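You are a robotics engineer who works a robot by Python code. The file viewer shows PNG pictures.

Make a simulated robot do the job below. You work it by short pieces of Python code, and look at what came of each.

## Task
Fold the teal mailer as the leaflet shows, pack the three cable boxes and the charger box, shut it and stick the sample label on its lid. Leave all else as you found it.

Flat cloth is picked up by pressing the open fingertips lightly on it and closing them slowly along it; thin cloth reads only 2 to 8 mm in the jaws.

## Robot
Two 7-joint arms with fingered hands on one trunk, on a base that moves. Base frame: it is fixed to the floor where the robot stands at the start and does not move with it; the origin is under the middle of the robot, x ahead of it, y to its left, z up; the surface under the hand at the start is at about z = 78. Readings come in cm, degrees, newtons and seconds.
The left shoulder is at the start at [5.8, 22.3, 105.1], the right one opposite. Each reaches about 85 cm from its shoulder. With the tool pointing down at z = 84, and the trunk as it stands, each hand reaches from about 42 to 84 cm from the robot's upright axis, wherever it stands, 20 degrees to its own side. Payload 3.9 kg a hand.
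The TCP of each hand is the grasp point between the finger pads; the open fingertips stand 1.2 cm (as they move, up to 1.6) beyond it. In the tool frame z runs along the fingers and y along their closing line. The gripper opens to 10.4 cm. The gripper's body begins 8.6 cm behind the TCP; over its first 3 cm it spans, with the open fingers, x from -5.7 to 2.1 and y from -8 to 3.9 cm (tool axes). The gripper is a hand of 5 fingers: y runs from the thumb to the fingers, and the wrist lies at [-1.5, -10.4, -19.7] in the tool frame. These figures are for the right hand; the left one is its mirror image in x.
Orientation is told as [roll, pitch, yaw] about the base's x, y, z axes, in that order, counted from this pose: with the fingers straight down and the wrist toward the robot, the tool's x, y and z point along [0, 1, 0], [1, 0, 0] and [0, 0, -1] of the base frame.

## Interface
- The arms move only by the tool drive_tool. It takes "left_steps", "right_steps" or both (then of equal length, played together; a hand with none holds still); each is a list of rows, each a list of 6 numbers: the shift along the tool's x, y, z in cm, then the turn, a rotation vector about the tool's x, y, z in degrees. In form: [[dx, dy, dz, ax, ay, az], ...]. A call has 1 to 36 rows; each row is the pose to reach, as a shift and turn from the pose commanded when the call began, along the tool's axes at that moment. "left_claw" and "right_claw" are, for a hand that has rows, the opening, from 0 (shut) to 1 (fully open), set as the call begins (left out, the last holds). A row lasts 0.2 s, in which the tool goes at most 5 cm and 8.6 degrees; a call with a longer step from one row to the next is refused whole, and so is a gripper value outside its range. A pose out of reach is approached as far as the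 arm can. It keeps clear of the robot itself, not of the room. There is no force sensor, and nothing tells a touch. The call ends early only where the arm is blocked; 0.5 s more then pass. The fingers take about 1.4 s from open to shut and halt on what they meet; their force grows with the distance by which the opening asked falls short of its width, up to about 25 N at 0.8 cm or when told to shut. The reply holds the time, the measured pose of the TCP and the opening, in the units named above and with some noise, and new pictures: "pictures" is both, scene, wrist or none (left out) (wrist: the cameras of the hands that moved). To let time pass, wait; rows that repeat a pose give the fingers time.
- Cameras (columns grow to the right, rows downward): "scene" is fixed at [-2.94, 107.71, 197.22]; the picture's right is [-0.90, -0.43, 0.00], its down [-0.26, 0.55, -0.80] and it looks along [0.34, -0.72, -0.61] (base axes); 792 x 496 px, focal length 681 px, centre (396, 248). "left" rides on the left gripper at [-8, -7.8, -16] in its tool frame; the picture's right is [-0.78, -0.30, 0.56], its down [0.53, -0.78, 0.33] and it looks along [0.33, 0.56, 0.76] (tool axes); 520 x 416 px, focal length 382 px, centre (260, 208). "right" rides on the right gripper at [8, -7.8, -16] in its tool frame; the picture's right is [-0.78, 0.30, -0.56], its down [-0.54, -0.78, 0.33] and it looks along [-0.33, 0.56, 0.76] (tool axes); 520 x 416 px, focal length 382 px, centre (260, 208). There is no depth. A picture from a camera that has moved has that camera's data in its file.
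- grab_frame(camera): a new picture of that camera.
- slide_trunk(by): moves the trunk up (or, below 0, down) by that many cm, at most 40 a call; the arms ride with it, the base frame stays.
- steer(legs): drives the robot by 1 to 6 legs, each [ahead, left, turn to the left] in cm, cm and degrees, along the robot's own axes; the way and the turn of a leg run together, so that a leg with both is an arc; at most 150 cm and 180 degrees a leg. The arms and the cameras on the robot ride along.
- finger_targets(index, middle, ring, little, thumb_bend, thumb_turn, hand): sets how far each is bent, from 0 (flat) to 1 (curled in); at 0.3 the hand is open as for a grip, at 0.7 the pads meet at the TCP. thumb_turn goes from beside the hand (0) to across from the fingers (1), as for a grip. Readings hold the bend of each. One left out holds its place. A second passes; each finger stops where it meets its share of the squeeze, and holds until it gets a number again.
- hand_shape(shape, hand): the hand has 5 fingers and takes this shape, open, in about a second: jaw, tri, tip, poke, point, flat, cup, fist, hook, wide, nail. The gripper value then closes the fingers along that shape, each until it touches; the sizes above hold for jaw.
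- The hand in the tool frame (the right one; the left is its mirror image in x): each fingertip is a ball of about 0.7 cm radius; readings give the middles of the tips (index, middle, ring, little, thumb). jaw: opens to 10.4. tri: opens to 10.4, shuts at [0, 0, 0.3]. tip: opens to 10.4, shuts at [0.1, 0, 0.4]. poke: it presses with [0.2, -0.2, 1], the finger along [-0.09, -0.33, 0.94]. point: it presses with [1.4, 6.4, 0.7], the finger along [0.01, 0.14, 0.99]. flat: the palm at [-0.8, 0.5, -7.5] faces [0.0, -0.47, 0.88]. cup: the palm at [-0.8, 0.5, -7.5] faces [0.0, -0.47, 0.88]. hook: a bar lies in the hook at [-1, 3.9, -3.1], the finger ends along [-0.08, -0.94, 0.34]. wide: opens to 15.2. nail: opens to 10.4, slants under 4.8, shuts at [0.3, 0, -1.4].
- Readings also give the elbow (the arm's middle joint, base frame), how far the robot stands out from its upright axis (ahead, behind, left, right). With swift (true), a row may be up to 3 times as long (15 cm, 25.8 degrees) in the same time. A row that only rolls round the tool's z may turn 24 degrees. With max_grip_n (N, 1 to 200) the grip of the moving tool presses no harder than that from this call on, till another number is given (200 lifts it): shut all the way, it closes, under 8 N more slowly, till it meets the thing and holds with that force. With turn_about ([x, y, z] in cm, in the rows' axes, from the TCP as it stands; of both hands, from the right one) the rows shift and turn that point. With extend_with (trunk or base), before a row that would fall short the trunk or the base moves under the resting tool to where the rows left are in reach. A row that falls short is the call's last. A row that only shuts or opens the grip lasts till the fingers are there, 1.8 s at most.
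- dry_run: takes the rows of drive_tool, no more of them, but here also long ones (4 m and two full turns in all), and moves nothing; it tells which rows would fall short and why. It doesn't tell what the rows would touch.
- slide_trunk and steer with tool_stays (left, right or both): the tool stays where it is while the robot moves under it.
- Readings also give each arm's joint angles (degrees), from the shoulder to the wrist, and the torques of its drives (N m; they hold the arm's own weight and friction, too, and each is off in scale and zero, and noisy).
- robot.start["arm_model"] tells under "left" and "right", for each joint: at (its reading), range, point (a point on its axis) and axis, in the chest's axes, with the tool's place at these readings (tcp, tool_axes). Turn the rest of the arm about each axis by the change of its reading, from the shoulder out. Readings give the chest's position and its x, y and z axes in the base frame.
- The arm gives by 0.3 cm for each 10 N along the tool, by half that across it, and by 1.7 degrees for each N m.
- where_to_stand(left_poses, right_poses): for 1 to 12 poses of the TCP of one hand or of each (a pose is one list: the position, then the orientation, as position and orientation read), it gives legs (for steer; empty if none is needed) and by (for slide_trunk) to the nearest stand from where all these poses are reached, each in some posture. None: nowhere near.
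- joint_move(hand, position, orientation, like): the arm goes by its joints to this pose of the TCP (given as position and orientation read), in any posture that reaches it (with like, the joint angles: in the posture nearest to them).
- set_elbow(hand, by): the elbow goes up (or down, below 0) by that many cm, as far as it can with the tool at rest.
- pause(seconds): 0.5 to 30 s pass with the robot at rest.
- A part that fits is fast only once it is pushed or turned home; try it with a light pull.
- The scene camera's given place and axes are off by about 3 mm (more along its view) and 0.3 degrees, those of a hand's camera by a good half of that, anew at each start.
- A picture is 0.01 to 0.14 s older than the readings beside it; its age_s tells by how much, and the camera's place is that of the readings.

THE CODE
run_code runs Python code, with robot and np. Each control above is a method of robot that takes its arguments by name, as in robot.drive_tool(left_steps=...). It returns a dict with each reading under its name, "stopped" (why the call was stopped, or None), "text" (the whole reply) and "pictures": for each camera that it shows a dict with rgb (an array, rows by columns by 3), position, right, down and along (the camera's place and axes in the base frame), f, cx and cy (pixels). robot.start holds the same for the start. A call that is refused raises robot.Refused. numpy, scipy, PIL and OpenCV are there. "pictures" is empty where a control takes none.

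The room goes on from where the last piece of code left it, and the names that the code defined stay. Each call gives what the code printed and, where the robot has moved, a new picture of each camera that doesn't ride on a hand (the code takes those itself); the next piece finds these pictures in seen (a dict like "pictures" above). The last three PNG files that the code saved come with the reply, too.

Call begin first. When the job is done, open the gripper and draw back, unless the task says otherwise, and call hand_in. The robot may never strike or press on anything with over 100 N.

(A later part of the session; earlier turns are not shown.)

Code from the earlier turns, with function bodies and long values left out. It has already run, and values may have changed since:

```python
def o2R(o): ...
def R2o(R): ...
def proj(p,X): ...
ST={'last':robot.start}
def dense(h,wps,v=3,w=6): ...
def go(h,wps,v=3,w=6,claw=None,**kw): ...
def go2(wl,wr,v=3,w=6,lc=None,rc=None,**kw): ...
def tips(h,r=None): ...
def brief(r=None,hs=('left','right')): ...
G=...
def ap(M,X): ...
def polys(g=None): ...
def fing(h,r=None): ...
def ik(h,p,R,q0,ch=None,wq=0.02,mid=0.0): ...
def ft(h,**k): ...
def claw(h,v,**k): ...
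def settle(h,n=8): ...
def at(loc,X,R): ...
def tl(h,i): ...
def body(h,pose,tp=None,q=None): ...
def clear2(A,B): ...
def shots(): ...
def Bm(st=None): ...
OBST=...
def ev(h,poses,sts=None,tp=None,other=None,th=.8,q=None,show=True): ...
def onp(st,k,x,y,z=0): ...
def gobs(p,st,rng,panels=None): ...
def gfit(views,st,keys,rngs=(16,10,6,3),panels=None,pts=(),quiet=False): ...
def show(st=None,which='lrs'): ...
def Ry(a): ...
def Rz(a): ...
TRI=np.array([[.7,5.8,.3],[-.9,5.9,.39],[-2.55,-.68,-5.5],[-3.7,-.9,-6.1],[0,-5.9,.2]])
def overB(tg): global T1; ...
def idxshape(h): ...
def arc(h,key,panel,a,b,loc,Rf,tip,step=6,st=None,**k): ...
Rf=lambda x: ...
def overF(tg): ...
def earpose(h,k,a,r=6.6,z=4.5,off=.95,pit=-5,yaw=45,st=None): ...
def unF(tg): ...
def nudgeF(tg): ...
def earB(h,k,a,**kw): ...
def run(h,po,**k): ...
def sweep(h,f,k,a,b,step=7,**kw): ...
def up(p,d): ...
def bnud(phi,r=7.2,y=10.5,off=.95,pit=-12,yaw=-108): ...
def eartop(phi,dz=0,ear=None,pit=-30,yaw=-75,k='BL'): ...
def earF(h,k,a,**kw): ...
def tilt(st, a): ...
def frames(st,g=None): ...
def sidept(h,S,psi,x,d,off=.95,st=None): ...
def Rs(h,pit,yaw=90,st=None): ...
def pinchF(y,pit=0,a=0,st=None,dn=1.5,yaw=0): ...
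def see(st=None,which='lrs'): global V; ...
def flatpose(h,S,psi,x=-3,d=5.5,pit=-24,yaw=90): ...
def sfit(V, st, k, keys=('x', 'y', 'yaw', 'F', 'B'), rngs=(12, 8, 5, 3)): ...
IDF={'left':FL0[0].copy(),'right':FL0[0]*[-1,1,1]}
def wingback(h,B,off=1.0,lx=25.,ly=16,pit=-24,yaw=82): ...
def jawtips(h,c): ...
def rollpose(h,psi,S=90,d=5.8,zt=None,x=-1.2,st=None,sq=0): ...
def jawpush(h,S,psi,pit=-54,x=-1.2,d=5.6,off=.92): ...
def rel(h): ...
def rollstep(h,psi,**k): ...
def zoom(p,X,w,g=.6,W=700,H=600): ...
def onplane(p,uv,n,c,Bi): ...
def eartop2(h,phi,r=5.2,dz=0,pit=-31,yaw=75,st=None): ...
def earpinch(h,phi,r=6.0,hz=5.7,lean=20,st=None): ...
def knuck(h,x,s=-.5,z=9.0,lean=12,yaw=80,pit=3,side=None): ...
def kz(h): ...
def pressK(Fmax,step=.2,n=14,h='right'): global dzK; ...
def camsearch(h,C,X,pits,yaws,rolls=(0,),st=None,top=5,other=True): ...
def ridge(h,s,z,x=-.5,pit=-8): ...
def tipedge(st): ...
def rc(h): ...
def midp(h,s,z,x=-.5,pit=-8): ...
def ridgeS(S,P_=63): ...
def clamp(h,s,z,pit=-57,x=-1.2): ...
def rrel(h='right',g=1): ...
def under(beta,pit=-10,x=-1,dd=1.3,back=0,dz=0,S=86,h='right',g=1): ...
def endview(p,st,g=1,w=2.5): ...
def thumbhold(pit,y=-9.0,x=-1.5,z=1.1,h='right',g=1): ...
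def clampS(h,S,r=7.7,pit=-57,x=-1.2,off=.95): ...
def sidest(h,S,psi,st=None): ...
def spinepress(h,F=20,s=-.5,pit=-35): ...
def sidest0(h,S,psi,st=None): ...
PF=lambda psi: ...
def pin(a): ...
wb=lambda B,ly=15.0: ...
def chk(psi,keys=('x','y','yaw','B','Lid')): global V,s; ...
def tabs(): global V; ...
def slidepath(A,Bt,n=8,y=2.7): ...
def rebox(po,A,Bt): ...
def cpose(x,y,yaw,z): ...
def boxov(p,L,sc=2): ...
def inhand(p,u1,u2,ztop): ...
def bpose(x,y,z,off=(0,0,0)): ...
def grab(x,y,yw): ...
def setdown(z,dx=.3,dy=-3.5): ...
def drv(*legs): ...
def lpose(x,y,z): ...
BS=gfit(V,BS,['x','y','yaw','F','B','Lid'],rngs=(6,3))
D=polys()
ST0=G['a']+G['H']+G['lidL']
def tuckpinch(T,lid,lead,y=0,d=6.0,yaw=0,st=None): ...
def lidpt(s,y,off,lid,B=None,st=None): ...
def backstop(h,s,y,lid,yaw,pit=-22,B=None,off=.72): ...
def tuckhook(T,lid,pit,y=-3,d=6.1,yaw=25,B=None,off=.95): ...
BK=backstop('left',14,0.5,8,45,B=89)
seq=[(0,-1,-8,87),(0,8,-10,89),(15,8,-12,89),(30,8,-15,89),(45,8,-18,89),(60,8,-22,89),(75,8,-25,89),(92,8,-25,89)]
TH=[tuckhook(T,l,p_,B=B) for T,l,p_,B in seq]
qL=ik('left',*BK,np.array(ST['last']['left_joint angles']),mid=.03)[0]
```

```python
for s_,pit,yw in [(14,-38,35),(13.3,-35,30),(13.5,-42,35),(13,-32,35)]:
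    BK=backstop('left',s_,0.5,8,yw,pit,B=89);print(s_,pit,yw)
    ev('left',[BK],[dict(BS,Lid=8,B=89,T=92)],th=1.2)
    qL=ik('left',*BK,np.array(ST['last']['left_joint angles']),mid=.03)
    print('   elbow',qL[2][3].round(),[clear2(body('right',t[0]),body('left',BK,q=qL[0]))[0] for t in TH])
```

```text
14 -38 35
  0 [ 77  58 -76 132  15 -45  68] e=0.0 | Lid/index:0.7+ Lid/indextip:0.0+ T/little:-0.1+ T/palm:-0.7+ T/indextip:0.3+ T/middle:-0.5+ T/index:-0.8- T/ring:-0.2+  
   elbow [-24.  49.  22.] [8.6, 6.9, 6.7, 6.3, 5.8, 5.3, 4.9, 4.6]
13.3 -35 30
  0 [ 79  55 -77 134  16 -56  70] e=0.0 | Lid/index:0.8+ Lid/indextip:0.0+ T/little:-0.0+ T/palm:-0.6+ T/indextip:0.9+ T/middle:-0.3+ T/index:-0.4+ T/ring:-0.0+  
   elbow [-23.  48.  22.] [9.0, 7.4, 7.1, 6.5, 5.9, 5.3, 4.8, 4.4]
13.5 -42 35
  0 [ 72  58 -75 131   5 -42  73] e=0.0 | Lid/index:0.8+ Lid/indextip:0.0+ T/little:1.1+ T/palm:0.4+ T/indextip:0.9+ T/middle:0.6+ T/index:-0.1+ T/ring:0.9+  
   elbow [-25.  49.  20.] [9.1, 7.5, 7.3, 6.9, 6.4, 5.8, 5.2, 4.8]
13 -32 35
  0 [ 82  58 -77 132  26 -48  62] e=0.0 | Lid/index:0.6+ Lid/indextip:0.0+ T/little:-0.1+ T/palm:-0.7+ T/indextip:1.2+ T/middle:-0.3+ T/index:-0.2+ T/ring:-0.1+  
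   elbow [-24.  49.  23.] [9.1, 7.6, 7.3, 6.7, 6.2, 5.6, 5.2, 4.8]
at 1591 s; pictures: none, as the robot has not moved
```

```python
SB=[14.5,14.5,14.5,14.3,13.4,12.4,11.8,11.6]
BKs=[backstop('left',s_,0.5,8,35,-38,B=89) for s_ in SB]
ev('left',BKs,[t[1] for t in TH],th=.9)
print([clear2(body('right',t[0]),body('left',b))[0] for t,b in zip(TH,BKs)])
WLp=[up(BKs[0],[-8,8,0]),up(BKs[0],[-3,2,0])]
WRp=[(np.array([-8.,-12,34]),o2R([0,-15,30])),up(TH[0][0],[-2,0,5]),up(TH[0][0],[1,0,3.5])]
print('L');ev('left',dense('left',WLp,v=6,w=15),BS)
print('R');ev('right',dense('right',WRp+[up(TH[0][0],[.8,0,0])],v=6,w=15),BS,other=body('left',WLp[-1]))
```

```text
0 [ 78  58 -76 132  16 -45  67] e=0.0 |   
  1 [ 72  57 -69 132  18 -46  63] e=0.0 | Lid/index:0.7+ Lid/indextip:0.0+ T/index:0.9+ T/indextip:0.9+  
  2 [ 68  56 -64 132  20 -47  59] e=0.0 | Lid/index:0.7+ Lid/indextip:0.0+ T/index:0.9+ T/indextip:0.9+  
  3 [ 64  55 -61 132  20 -48  56] e=0.0 | Lid/index:0.7+ Lid/indextip:0.0+  
  4 [ 60  54 -58 132  20 -47  54] e=0.0 | Lid/index:0.7+ Lid/indextip:0.0+  
  5 [ 57  53 -55 131  19 -47  52] e=0.0 | Lid/index:0.7+ Lid/indextip:0.0+  
  6 [ 54  52 -53 131  18 -46  51] e=0.0 | Lid/index:0.7+ Lid/indextip:0.0+  
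  7 [ 52  51 -51 131  19 -47  49] e=0.0 | Lid/index:0.7+ Lid/indextip:0.0+  
[8.3, 6.5, 6.3, 6.0, 6.2, 6.3, 6.1, 5.4]
L
  0 [ 96  95 -69 143  80 -49  30] e=0.0 |   
  1 [ 82  92 -70 144  51 -37  49] e=3.7 |   
  2 [ 68  83 -70 144  12 -35  72] e=4.2 |   
  3 [ 64  72 -64 144  17 -42  66] e=0.2 |   
  4 [ 63  62 -61 139  19 -47  60] e=0.0 |   
R
  0 [ 91  67 -45 129  97 -84  23] e=0.0 |   (23.4, 'index', 'indextip')
  1 [100  60 -51 126  93 -83  29] e=0.0 |   (20.3, 'indextip', 'indextip')
  2 [106  54 -55 123  89 -82  35] e=0.0 |   (17.9, 'indextip', 'index')
  3 [111  48 -58 119  85 -81  40] e=0.0 |   (16.5, 'indextip', 'index')
  4 [114  40 -63 110  82 -82  41] e=0.0 |   (14.4, 'indextip', 'index')
  5 [116  32 -66 100  80 -83  41] e=0.0 |   (13.2, 'indextip', 'index')
  6 [118  23 -69  89  79 -84  39] e=0.0 |   (13.4, 'indextip', 'index')
  7 [115  21 -69  84  77 -81  36] e=0.0 |   (12.6, 'thumbtip', 'index')
  8 [112  23 -70  89  74 -79  38] e=0.0 | T/index:0.7- T/indextip:0.7-  (10.6, 'thumbtip', 'indextip')
at 1591 s; pictures: none, as the robot has not moved
```

```python
drv((-57,1.8,0))
WLp=[up(BKs[0],[-5,9,0]),up(BKs[0],[-3,2,0])]
print('L');ev('left',dense('left',WLp+BKs[:1]+BKs[-1:],v=6,w=15),BS)
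print('R');ev('right',dense('right',WRp+[up(TH[0][0],[.8,0,0])],v=6,w=15)+[TH[-1][0]],BS,other=body('left',WLp[-1]))
```

```text
robot at [-57.08   2.02   0.  ] 0.0
[-57.08   2.02   0.  ]
L
  0 [ 96  90 -69 138  83 -53  27] e=0.0 |   
  1 [ 85  83 -66 136  67 -43  34] e=0.0 |   
  2 [ 76  74 -64 133  50 -36  41] e=0.0 |   
  3 [ 67  64 -61 126  35 -31  45] e=0.0 |   
  4 [ 65  56 -58 125  33 -37  44] e=0.0 |   
  5 [ 64  48 -57 123  30 -43  43] e=0.0 |   
  6 [ 66  42 -57 116  31 -43  40] e=0.0 |   
  7 [ 61  40 -56 114  28 -40  38] e=0.0 |   
R
  0 [ 91  67 -45 127  95 -83  21] e=0.0 |   (22.4, 'index', 'index')
  1 [ 99  61 -51 122  91 -83  26] e=0.0 |   (19.5, 'indextip', 'index')
  2 [104  55 -55 117  87 -82  31] e=0.0 |   (17.4, 'indextip', 'index')
  3 [109  50 -58 112  82 -81  34] e=0.0 |   (16.5, 'indextip', 'index')
  4 [112  42 -62 103  79 -82  35] e=0.0 |   (14.4, 'indextip', 'index')
  5 [114  33 -65  92  77 -83  34] e=0.0 |   (13.2, 'indextip', 'index')
  6 [116  25 -67  80  76 -84  32] e=0.0 |   (13.4, 'indextip', 'index')
  7 [113  22 -67  74  74 -81  28] e=0.0 |   (12.6, 'thumbtip', 'index')
  8 [109  25 -68  79  71 -79  31] e=0.0 | T/index:0.7- T/indextip:0.7-  (10.6, 'thumbtip', 'indextip')
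  9 [ 96  42 -69 126  45 -75  62] e=0.0 |   (4.4, 'indextip', 'indextip')
at 1593 s; pictures: scene
```

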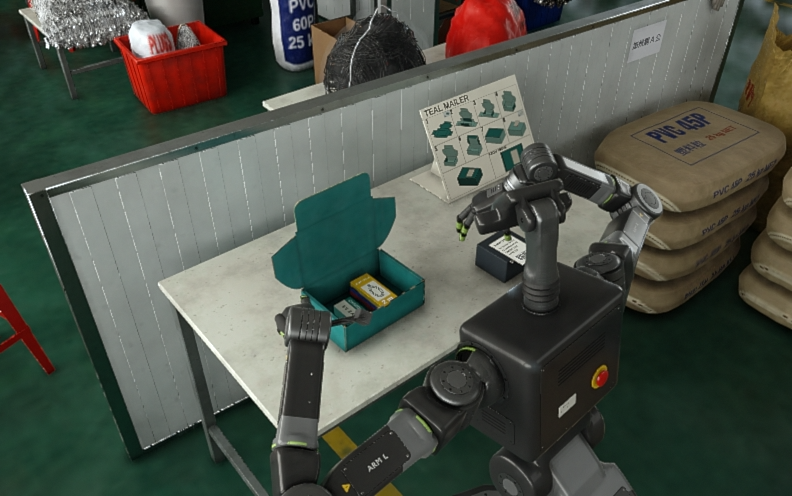

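```python
go('left',WLp+[BKs[0]],v=2.5,w=7)
go('right',WRp,v=2.5,w=7);go('right',[up(TH[0][0],[.8,0,0])],v=1)
V=shots();s=gfit(V,BS,['x','y','yaw','B','Lid','T'],rngs=(6,3));show(s,'lrs');brief()
```

```text
[76, 87, 329] med 0.59 {'x': -2.31, 'y': 1.87, 'yaw': -0.99, 'B': 86.38, 'Lid': 0.31, 'T': -0.23}
t=1602.6 
 l p=[-0.25  6.87 14.76] o=[  0.  -38.1 -36.3] op=8.52 err=[-0.1   0.18  0.02] aerr=0.1 j=[ 86  48 -81 117  23 -36  62] el=[-29  48  23]
 r p=[ 4.98 -3.74 30.59] o=[-0.4 -7.9 23.8] op=9.40 err=[-0.11 -0.07  0.11] aerr=0.4 j=[105  22 -58  80  65 -86  29] el=[-21 -31  32]
at 1603 s; pictures: scene, l.png, r.png, s.png
```

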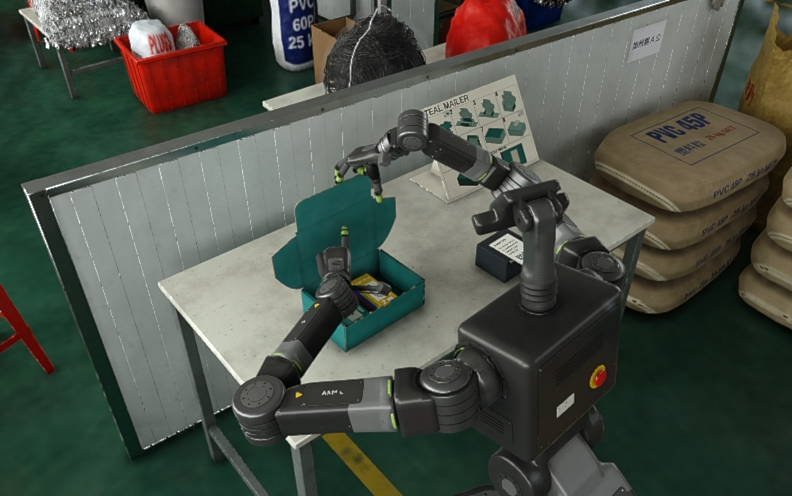

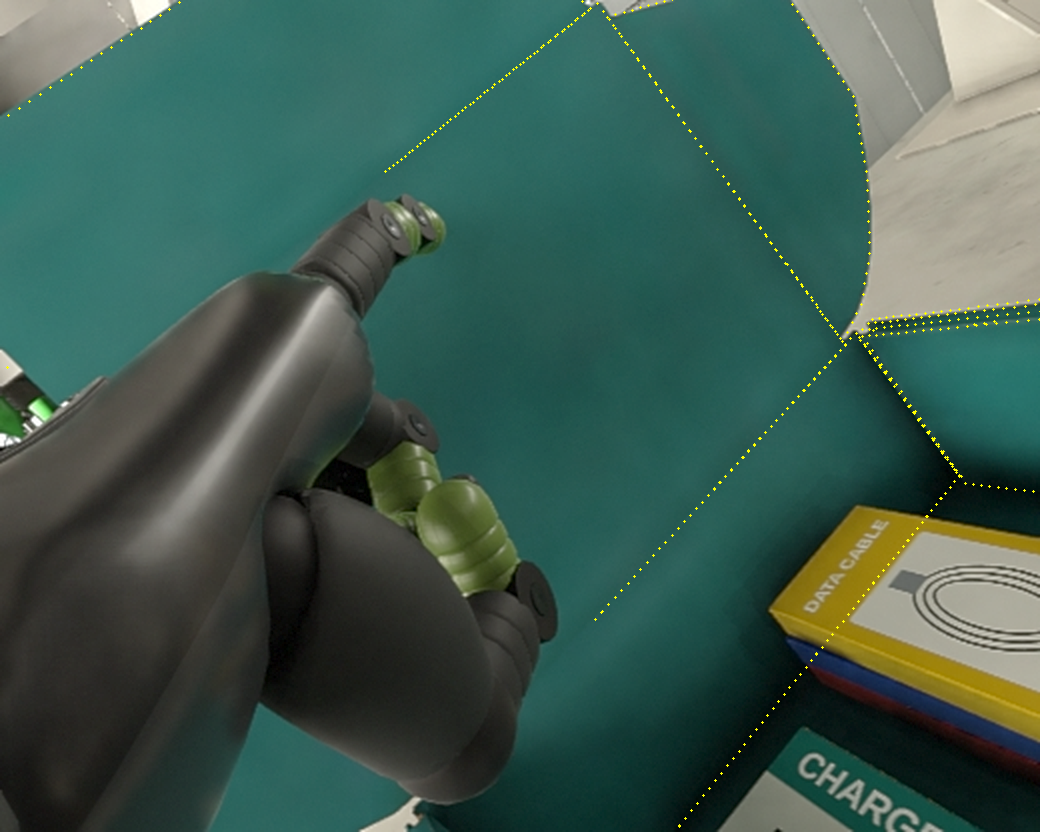

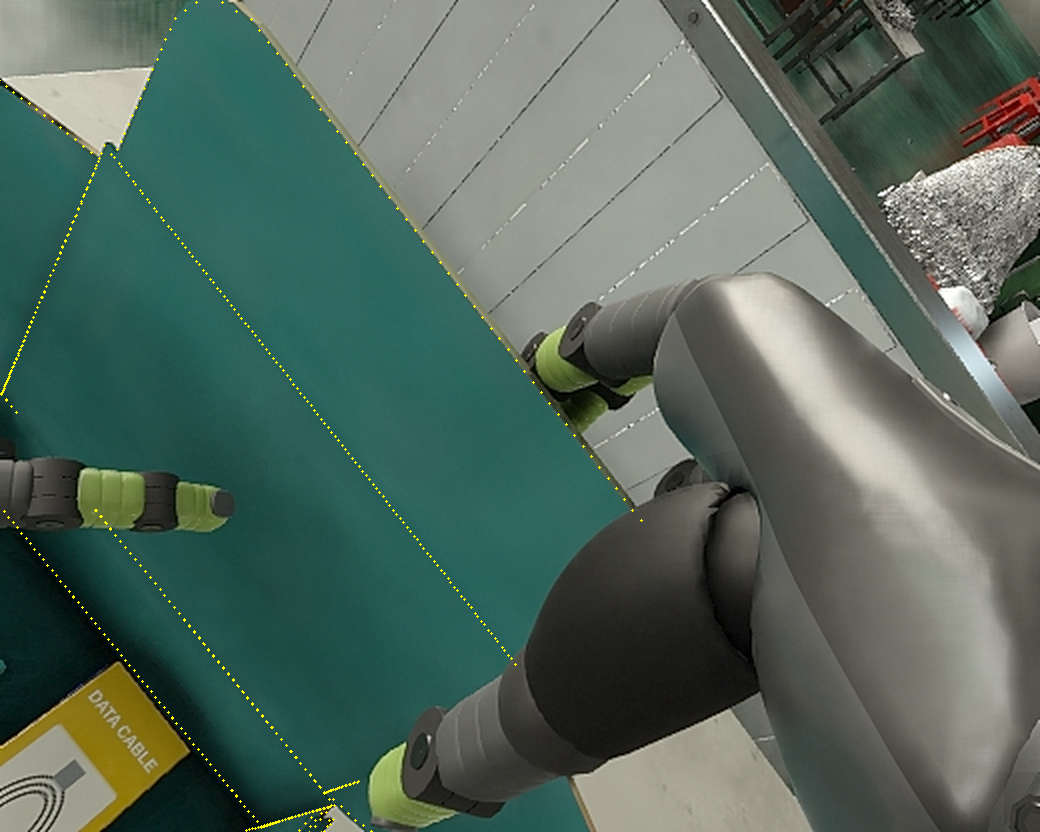

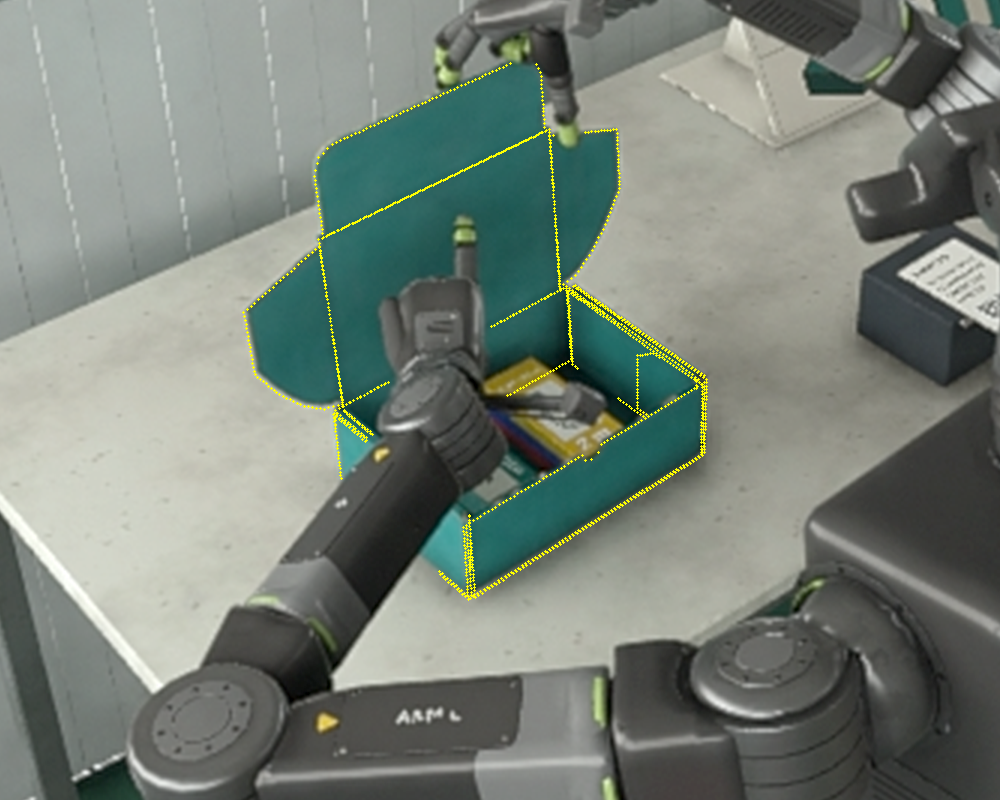

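```python
go2(BKs[:5],[t[0] for t in TH[:5]],v=.7,w=2)
V=shots();s=dict(TH[4][1]);s=gfit(V,s,['x','y','yaw','B','Lid','T'],rngs=(16,10,6,3));show(s,'rs');brief()
```

```text
[21, 51, 129] med 1.24 {'x': -1.21, 'y': 1.04, 'yaw': -5.18, 'B': 106.36, 'Lid': -13.08, 'T': 42.02}
t=1606.6 
 l p=[-0.33  6.81 13.63] o=[  0.8 -38.3 -37.6] op=8.80 err=[-0.32  0.13 -0.02] aerr=1.0 j=[ 83  48 -81 116  20 -34  62] el=[-29  47  22]
 r p=[-4.6  -3.62 28.08] o=[ -0.  -18.   23.3] op=9.36 err=[ 0.02 -0.22  0.12] aerr=0.4 j=[ 97  34 -57 114  57 -87  49] el=[-23 -37  28]
at 1607 s; pictures: scene, r.png, s.png
```

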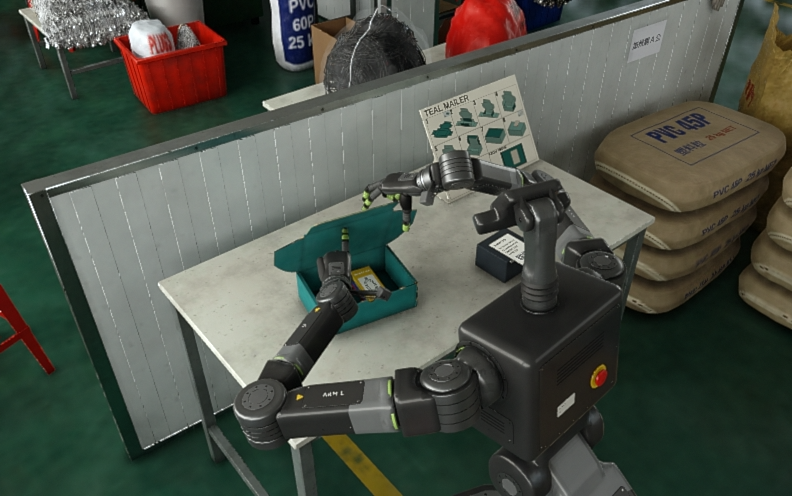

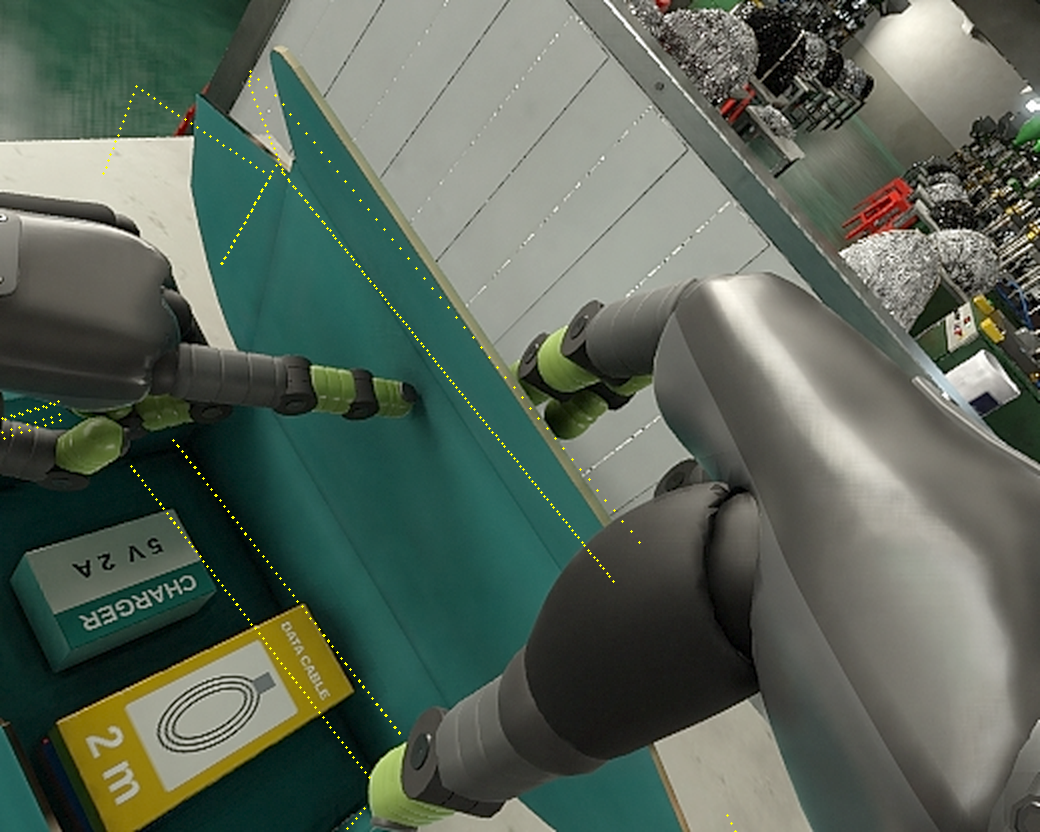

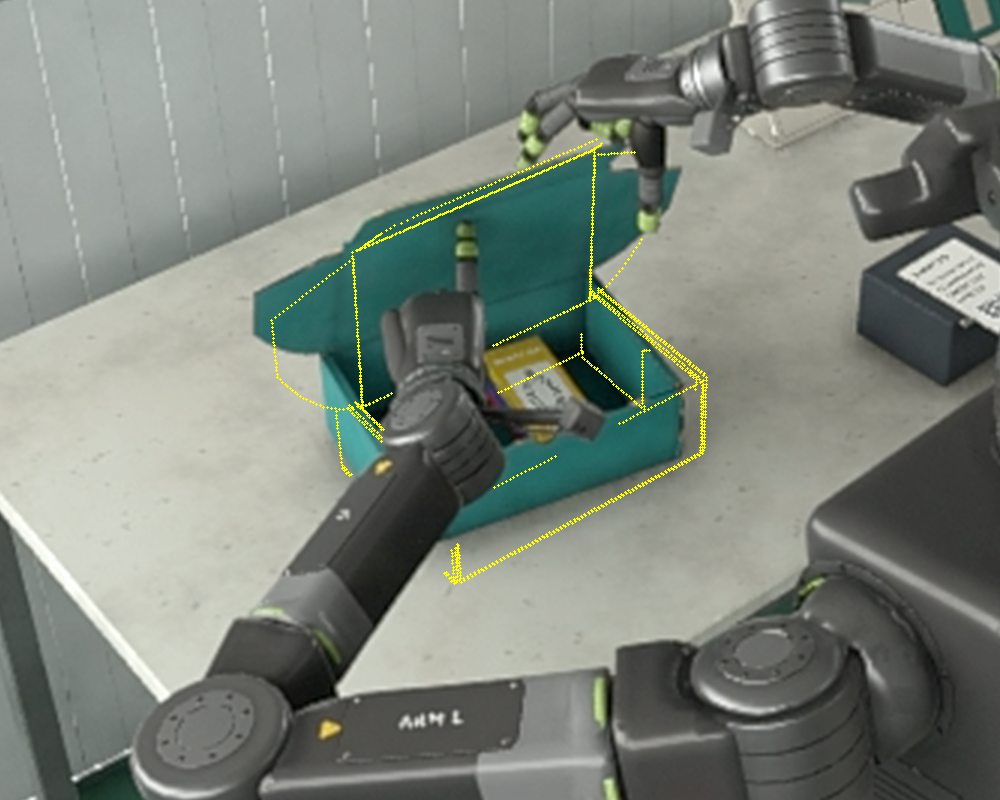

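```python
best=None
for x0,y0,yw,lid,T in [(3,3,-15,30,10),(2,2,-12,25,15),(4,4,-18,32,8)]:
    s=dict(BS,x=x0,y=y0,yaw=yw,B=89,Lid=lid,T=T)
    s=gfit(V,s,['x','y','yaw','Lid','T'],rngs=(24,16,10,6,3))
show(s,'lrs')
```

```text
[50, 74, 252] med 0.56 {'x': 1.29, 'y': 1.03, 'yaw': -13.23, 'Lid': 20.52, 'T': 23.05}
[53, 72, 253] med 0.62 {'x': 1.16, 'y': 1.1, 'yaw': -13.08, 'Lid': 20.12, 'T': 23.56}
[36, 78, 117] med 0.71 {'x': 2.27, 'y': 4.23, 'yaw': -18.54, 'Lid': 27.6, 'T': 2.85}
at 1607 s; pictures: l.png, r.png, s.png
```

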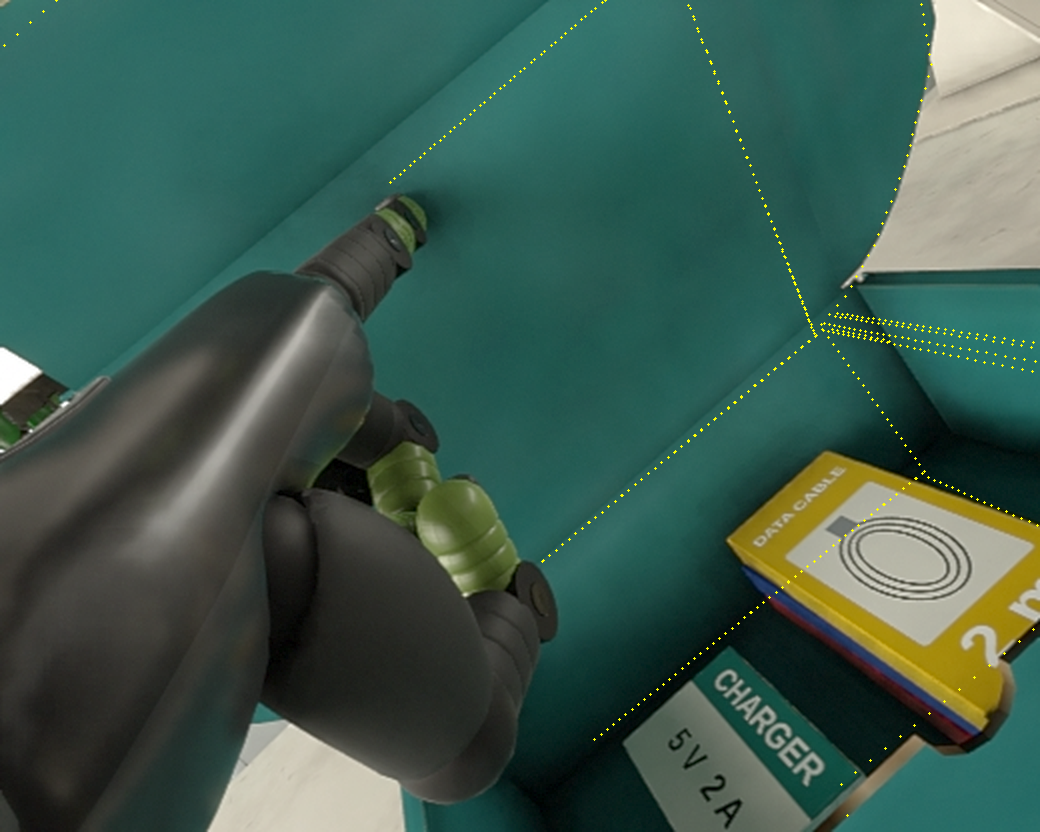

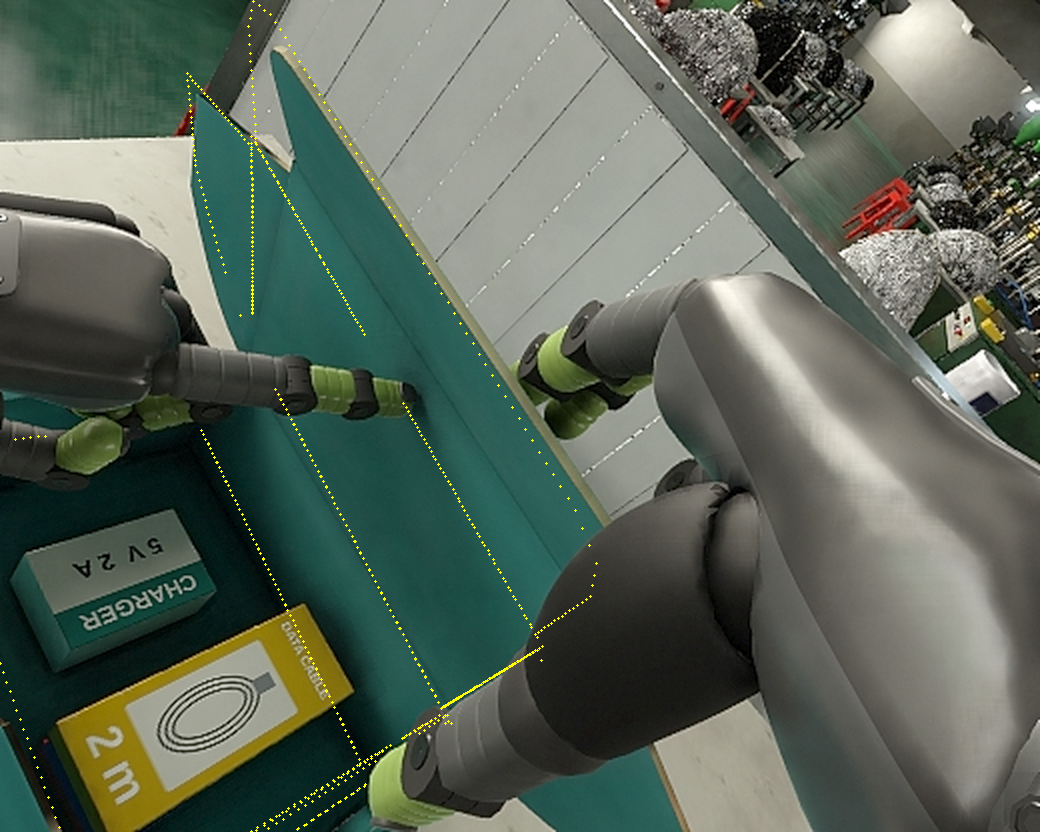

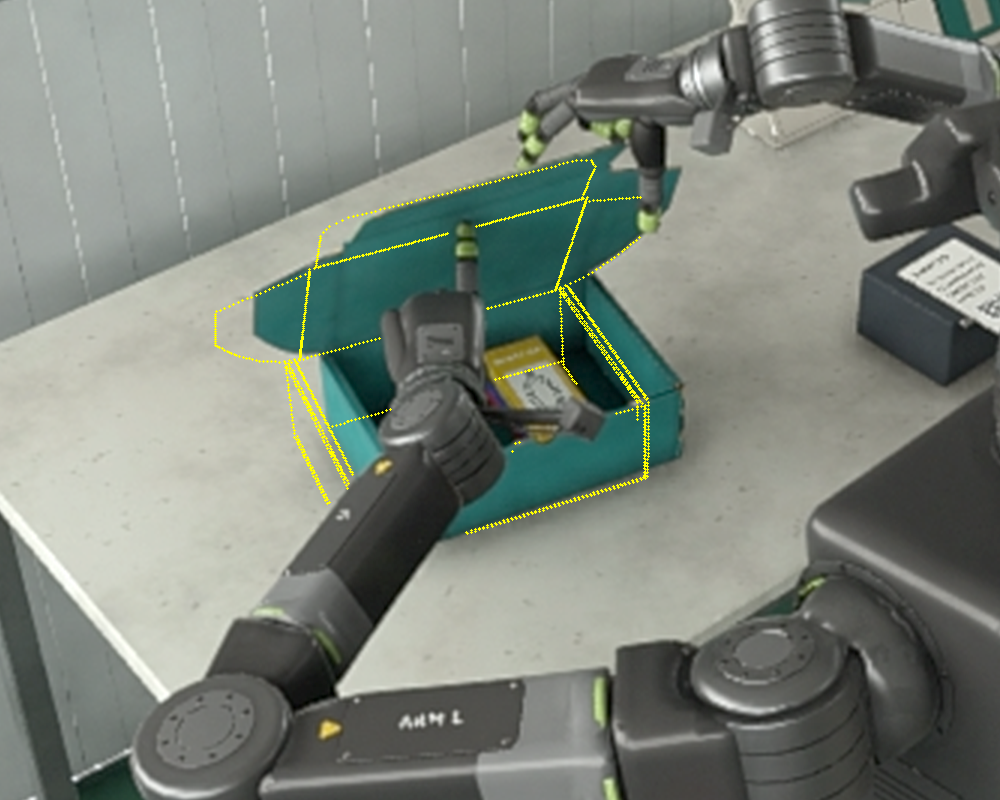

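```python
BS.update(x=1.29,y=1.03,yaw=-13.2)
def tuckhook(T,lid,pit,y=0,d=6.1,yaw=20,B=None,off=.95):
    st=dict(BS,T=T,Lid=lid);st['B']=B or st['B']
    return at(tl('right',0),onp(st,'T',ST0+d,y,-off),Rs('right',pit,yaw)),st
print(ap(np.linalg.inv(frames(dict(BS,B=89,Lid=20.5,T=23))['T']),tips('right')[0])-[ST0,0,0], ap(np.linalg.inv(frames(dict(BS,B=89,Lid=20.5,T=23))['Lid']),tips('left')[0])-[16.69,0,0])
U=[tuckhook(12,14,-16,y=-1,d=6.6,yaw=33,B=89)[0],tuckhook(3,6,-12,y=-1,d=6.3,yaw=30,B=88)[0],tuckhook(-4,0,-10,y=0,d=6,yaw=25,B=87)[0]]
ev('right',U,None)
go('right',U,v=1,w=3)
V=shots();s=gfit(V,dict(BS,Lid=2,T=2,B=87),['x','y','yaw','B','Lid','T'],rngs=(16,10,6,3));show(s,'rs');brief();fing('left')
```

```text
[ 6.85 -1.98 -0.61] [15.05  1.78  1.59]
  0 [104  31 -63 103  60 -83  48] e=0.0 |   
  1 [108  27 -67  89  63 -82  43] e=0.0 |   
  2 [109  22 -69  78  62 -82  42] e=0.0 |   
[32, 40, 232] med 0.60 {'x': 0.95, 'y': 1.48, 'yaw': -17.54, 'B': 92.85, 'Lid': 0.7, 'T': -27.97}
t=1610.4 
 l p=[-0.23  6.95 13.65] o=[  0.1 -38.  -36.4] op=8.58 err=[-0.22  0.27  0.  ] aerr=0.1 j=[ 83  48 -80 116  20 -35  62] el=[-29  48  22]
 r p=[ 7.42 -3.81 30.12] o=[-0.2 -9.8 11.9] op=9.51 err=[ 0.   -0.17  0.  ] aerr=0.3 j=[105  20 -62  78  56 -86  40] el=[-21 -29  32]
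left fingers op 8.58 bend [0.0, 0.93, 0.95, 0.96, 1.0, 1.0] tips [[-1.23, 9.6, -2.41], [0.93, -0.36, -4.59], [2.51, -0.66, -5.54], [3.65, -0.83, -6.23], [-0.64, -0.28, -4.13]]
at 1610 s; pictures: scene, r.png, s.png
```

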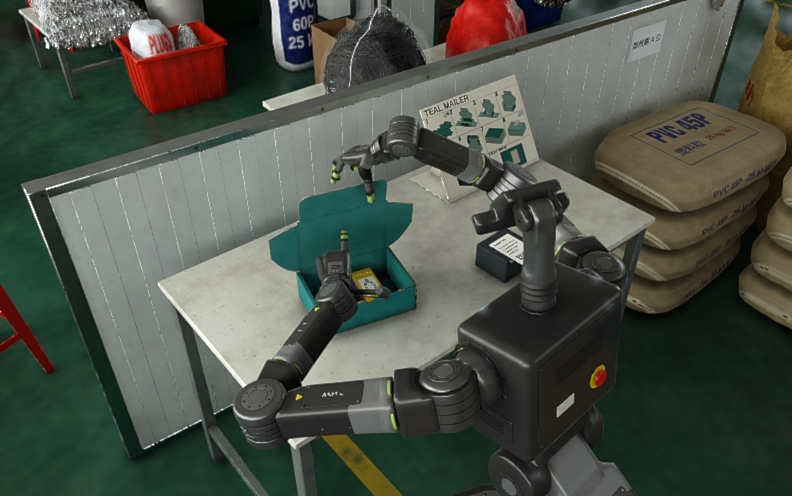

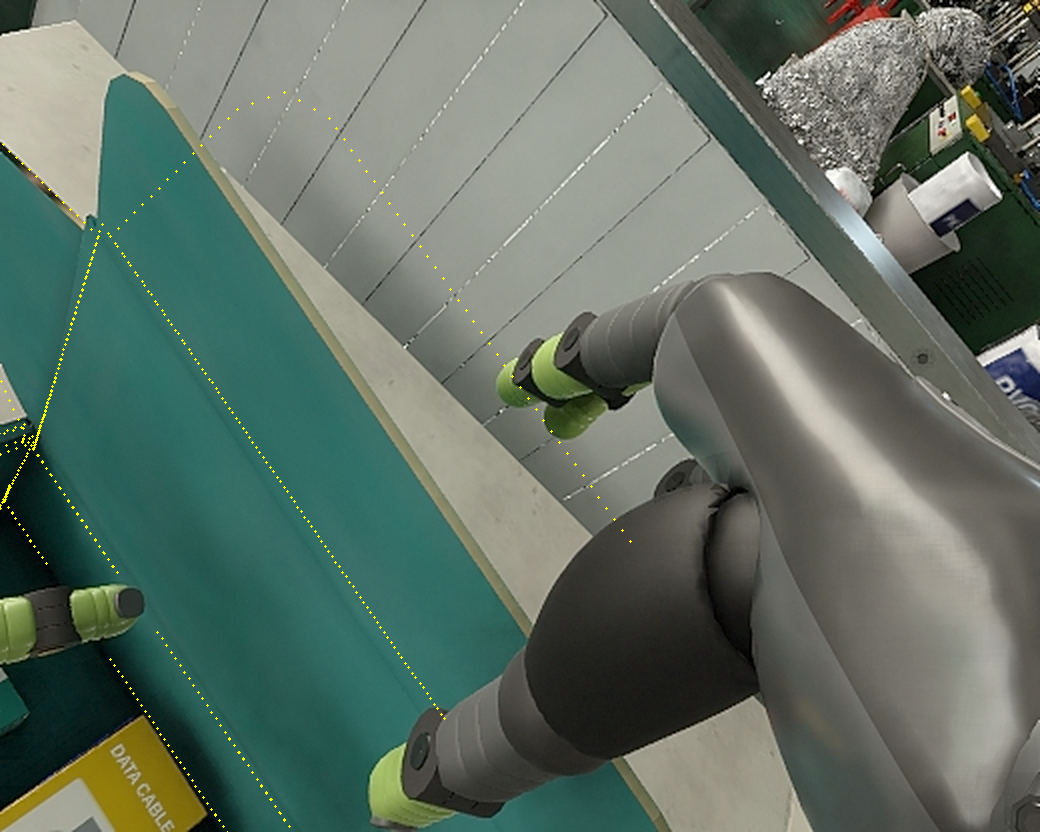

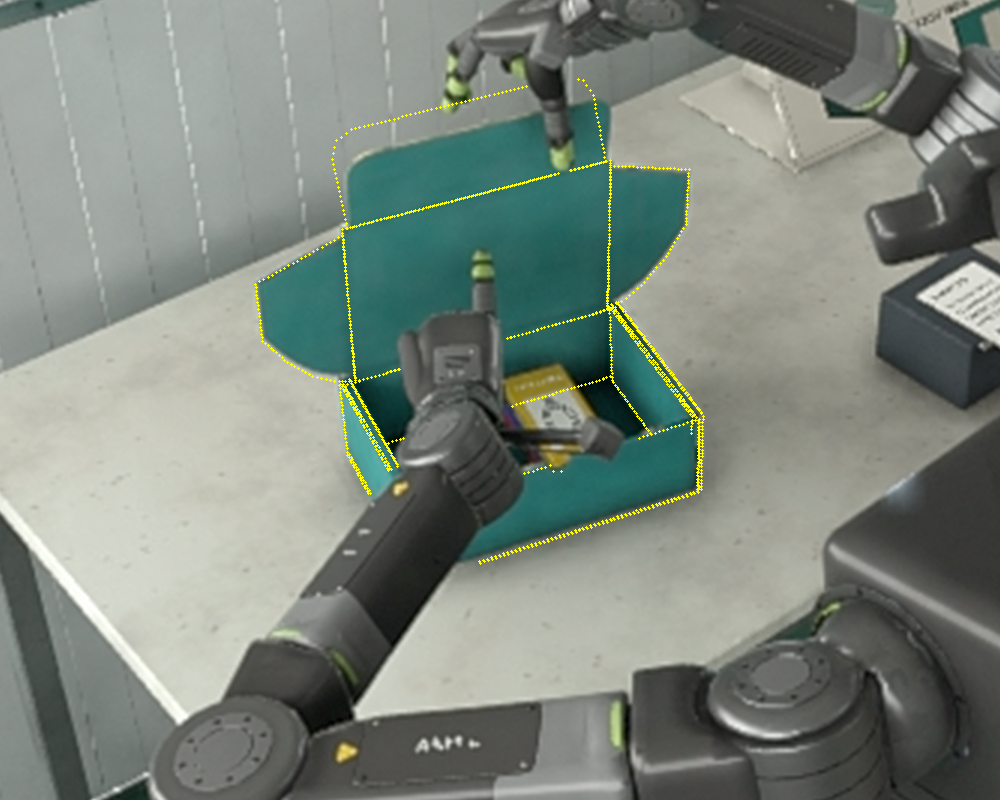

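```python
def score(V,st):
    M=frames(st);n=0
    for p in V:
        for k,Lc,u,nn in [o[:4] for o in gobs(p,st,3 if p['f']<500 else 2.5,None)]:
            d=abs(((proj(p,ap(M[k],Lc))-u)*nn).sum());n+=np.exp(-d*d/(2*.9**2))
    return n
def mfit(V,st,keys,starts,rngs=(12,7,4)):
    out=[]
    for d in starts:
        s=gfit(V,dict(st,**d),keys,rngs=rngs,quiet=True);out.append((score(V,s),s))
    out.sort(key=lambda o:-o[0])
    for sc,s in out[:2]: print('%.0f'%sc,{k:s[k] for k in keys})
    return out[0][1]
import time;t0=time.time()
s=mfit(V,dict(BS,B=88),['x','y','yaw','B','Lid','T'],[dict(Lid=l,T=T) for l in (4,9) for T in (0,10)]);show(s,'rs');print(time.time()-t0)
```

```text
288 {'x': 0.95, 'y': 1.53, 'yaw': -17.84, 'B': 91.05, 'Lid': 3.71, 'T': 6.66}
286 {'x': 0.96, 'y': 1.5, 'yaw': -17.68, 'B': 91.49, 'Lid': 3.74, 'T': 5.0}
23.597989797592163
at 1610 s; pictures: r.png, s.png
```

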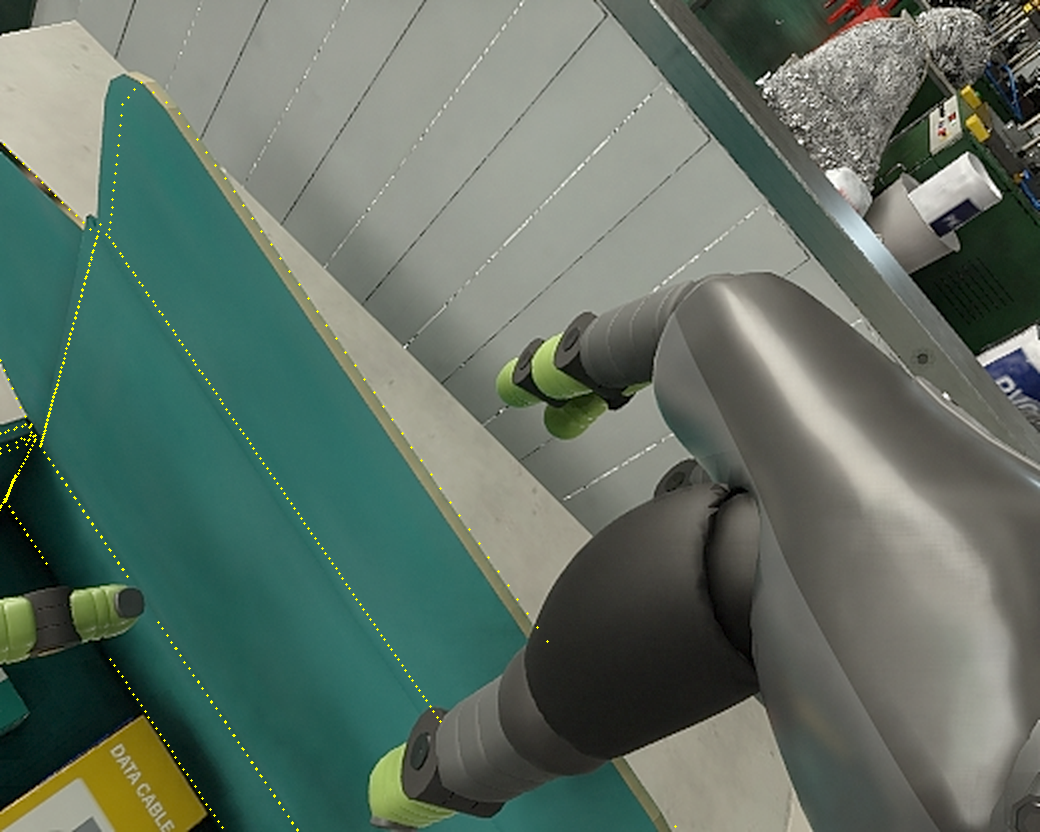

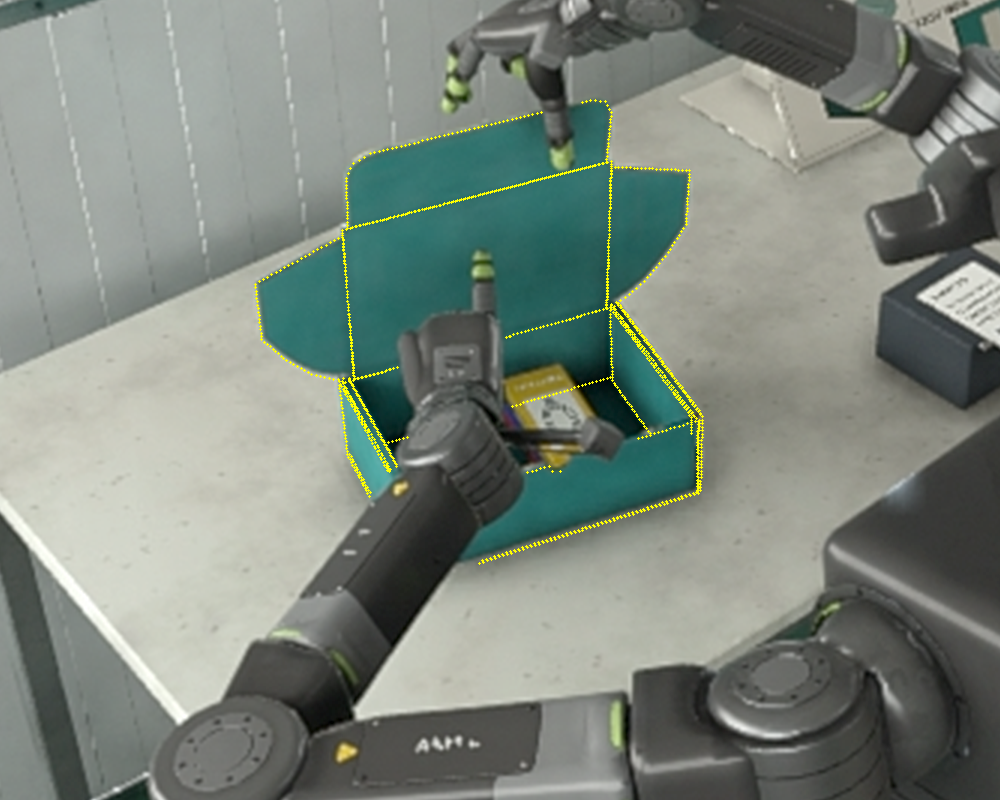

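```python
BS.update(x=.95,y=1.55,yaw=-17.7,B=90,Lid=4.5,T=6)
LD=20
seq=[(4,4,-10,5.6,15.2,-30),(8,LD,-14,5.8,15.2,-30),(22,LD,-18,6.0,15.2,-34),(36,LD,-22,6.3,15.0,-40),(50,LD,-26,6.5,14.2,-46),(64,LD-3,-28,6.6,13.2,-48),(78,LD-7,-28,6.6,12.4,-48),(92,LD-11,-28,6.6,12.0,-46)]
def mk(seq):
    TH=[tuckhook(T,l,p_,y=0,d=d,yaw=28,B=90) for T,l,p_,d,s_,pl in seq]
    BKs=[backstop('left',s_,0,max(l,LD) if T<10 else l,25,pl,B=90,off=.9) for T,l,p_,d,s_,pl in seq]
    return TH,BKs
TH,BKs=mk(seq)
ev('left',BKs,[t[1] for t in TH],th=.9)
ev('right',[t[0] for t in TH],[t[1] for t in TH],other=[body('left',b) for b in BKs],th=.4)
```

```text
0 [ 91  46 -81 113  48 -36  42] e=0.0 |   
  1 [ 85  46 -74 113  49 -39  37] e=0.0 | Lid/index:0.5+ Lid/indextip:0.2+ T/index:0.5+ T/indextip:0.5+  
  2 [ 78  45 -68 113  44 -37  36] e=0.0 | Lid/index:0.6+ Lid/indextip:0.2+ T/index:0.4+ T/indextip:0.5+  
  3 [ 69  43 -63 113  35 -32  37] e=0.0 | Lid/index:0.8+ Lid/indextip:0.2+ T/index:0.5+ T/indextip:0.5+  
  4 [ 61  41 -58 111  27 -26  37] e=0.0 | Lid/indextip:0.2+  
  5 [ 58  38 -56 107  25 -23  35] e=0.0 | Lid/indextip:0.2+  
  6 [ 58  37 -56 105  27 -22  33] e=0.0 | Lid/indextip:0.2+  
  7 [ 61  36 -58 103  31 -23  30] e=0.0 | Lid/indextip:0.1+  
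  0 [108  23 -67  89  60 -88  51] e=0.0 | T/indextip:0.2-  (7.0, 'thumbtip', 'index')
  1 [111  27 -72 106  59 -90  66] e=0.0 | T/indextip:0.2-  (3.6, 'indextip', 'index')
  2 [112  28 -75 112  56 -89  72] e=0.0 | T/indextip:0.2-  (3.2, 'indextip', 'index')
  3 [111  29 -77 118  50 -89  77] e=0.0 | T/indextip:0.3-  (3.2, 'indextip', 'index')
  4 [108  29 -79 123  43 -91  81] e=0.0 | T/indextip:0.2-  (3.6, 'indextip', 'index')
  5 [105  29 -79 125  38 -91  81] e=0.0 | T/middletip:0.3- T/indextip:0.2-  (3.9, 'indextip', 'index')
  6 [103  29 -78 124  36 -90  80] e=0.0 | T/middletip:0.2- T/indextip:0.2-  (3.8, 'indextip', 'index')
  7 [100  30 -77 123  34 -89  78] e=0.0 | T/middletip:0.1- T/indextip:0.2-  (3.0, 'indextip', 'index')
at 1610 s; pictures: none, as the robot has not moved
```

```python
go2(BKs[:1],[up(TH[0][0],[.5,0,0])],v=1,w=3)
go2(BKs[1:4],[t[0] for t in TH[1:4]],v=.6,w=2)
V=shots();s=gfit(V,TH[3][1],['x','y','yaw','Lid','T'],rngs=(16,10,6,3));show(s,'rs');brief()
```

```text
[75, 108, 228] med 0.57 {'x': 1.85, 'y': 1.13, 'yaw': -17.66, 'Lid': 23.36, 'T': 26.11}
t=1616.8 
 l p=[-0.4   5.54 13.95] o=[  0.5 -40.4 -43.5] op=8.51 err=[-0.39  0.03 -0.07] aerr=0.7 j=[ 83  48 -81 114  23 -26  58] el=[-29  47  22]
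 r p=[-5.63  0.11 26.63] o=[  0.2 -22.3  10.1] op=9.42 err=[ 0.03 -0.13  0.11] aerr=0.4 j=[ 99  25 -65 118  43 -98  69] el=[-21 -32  29]
at 1617 s; pictures: scene, r.png, s.png
```

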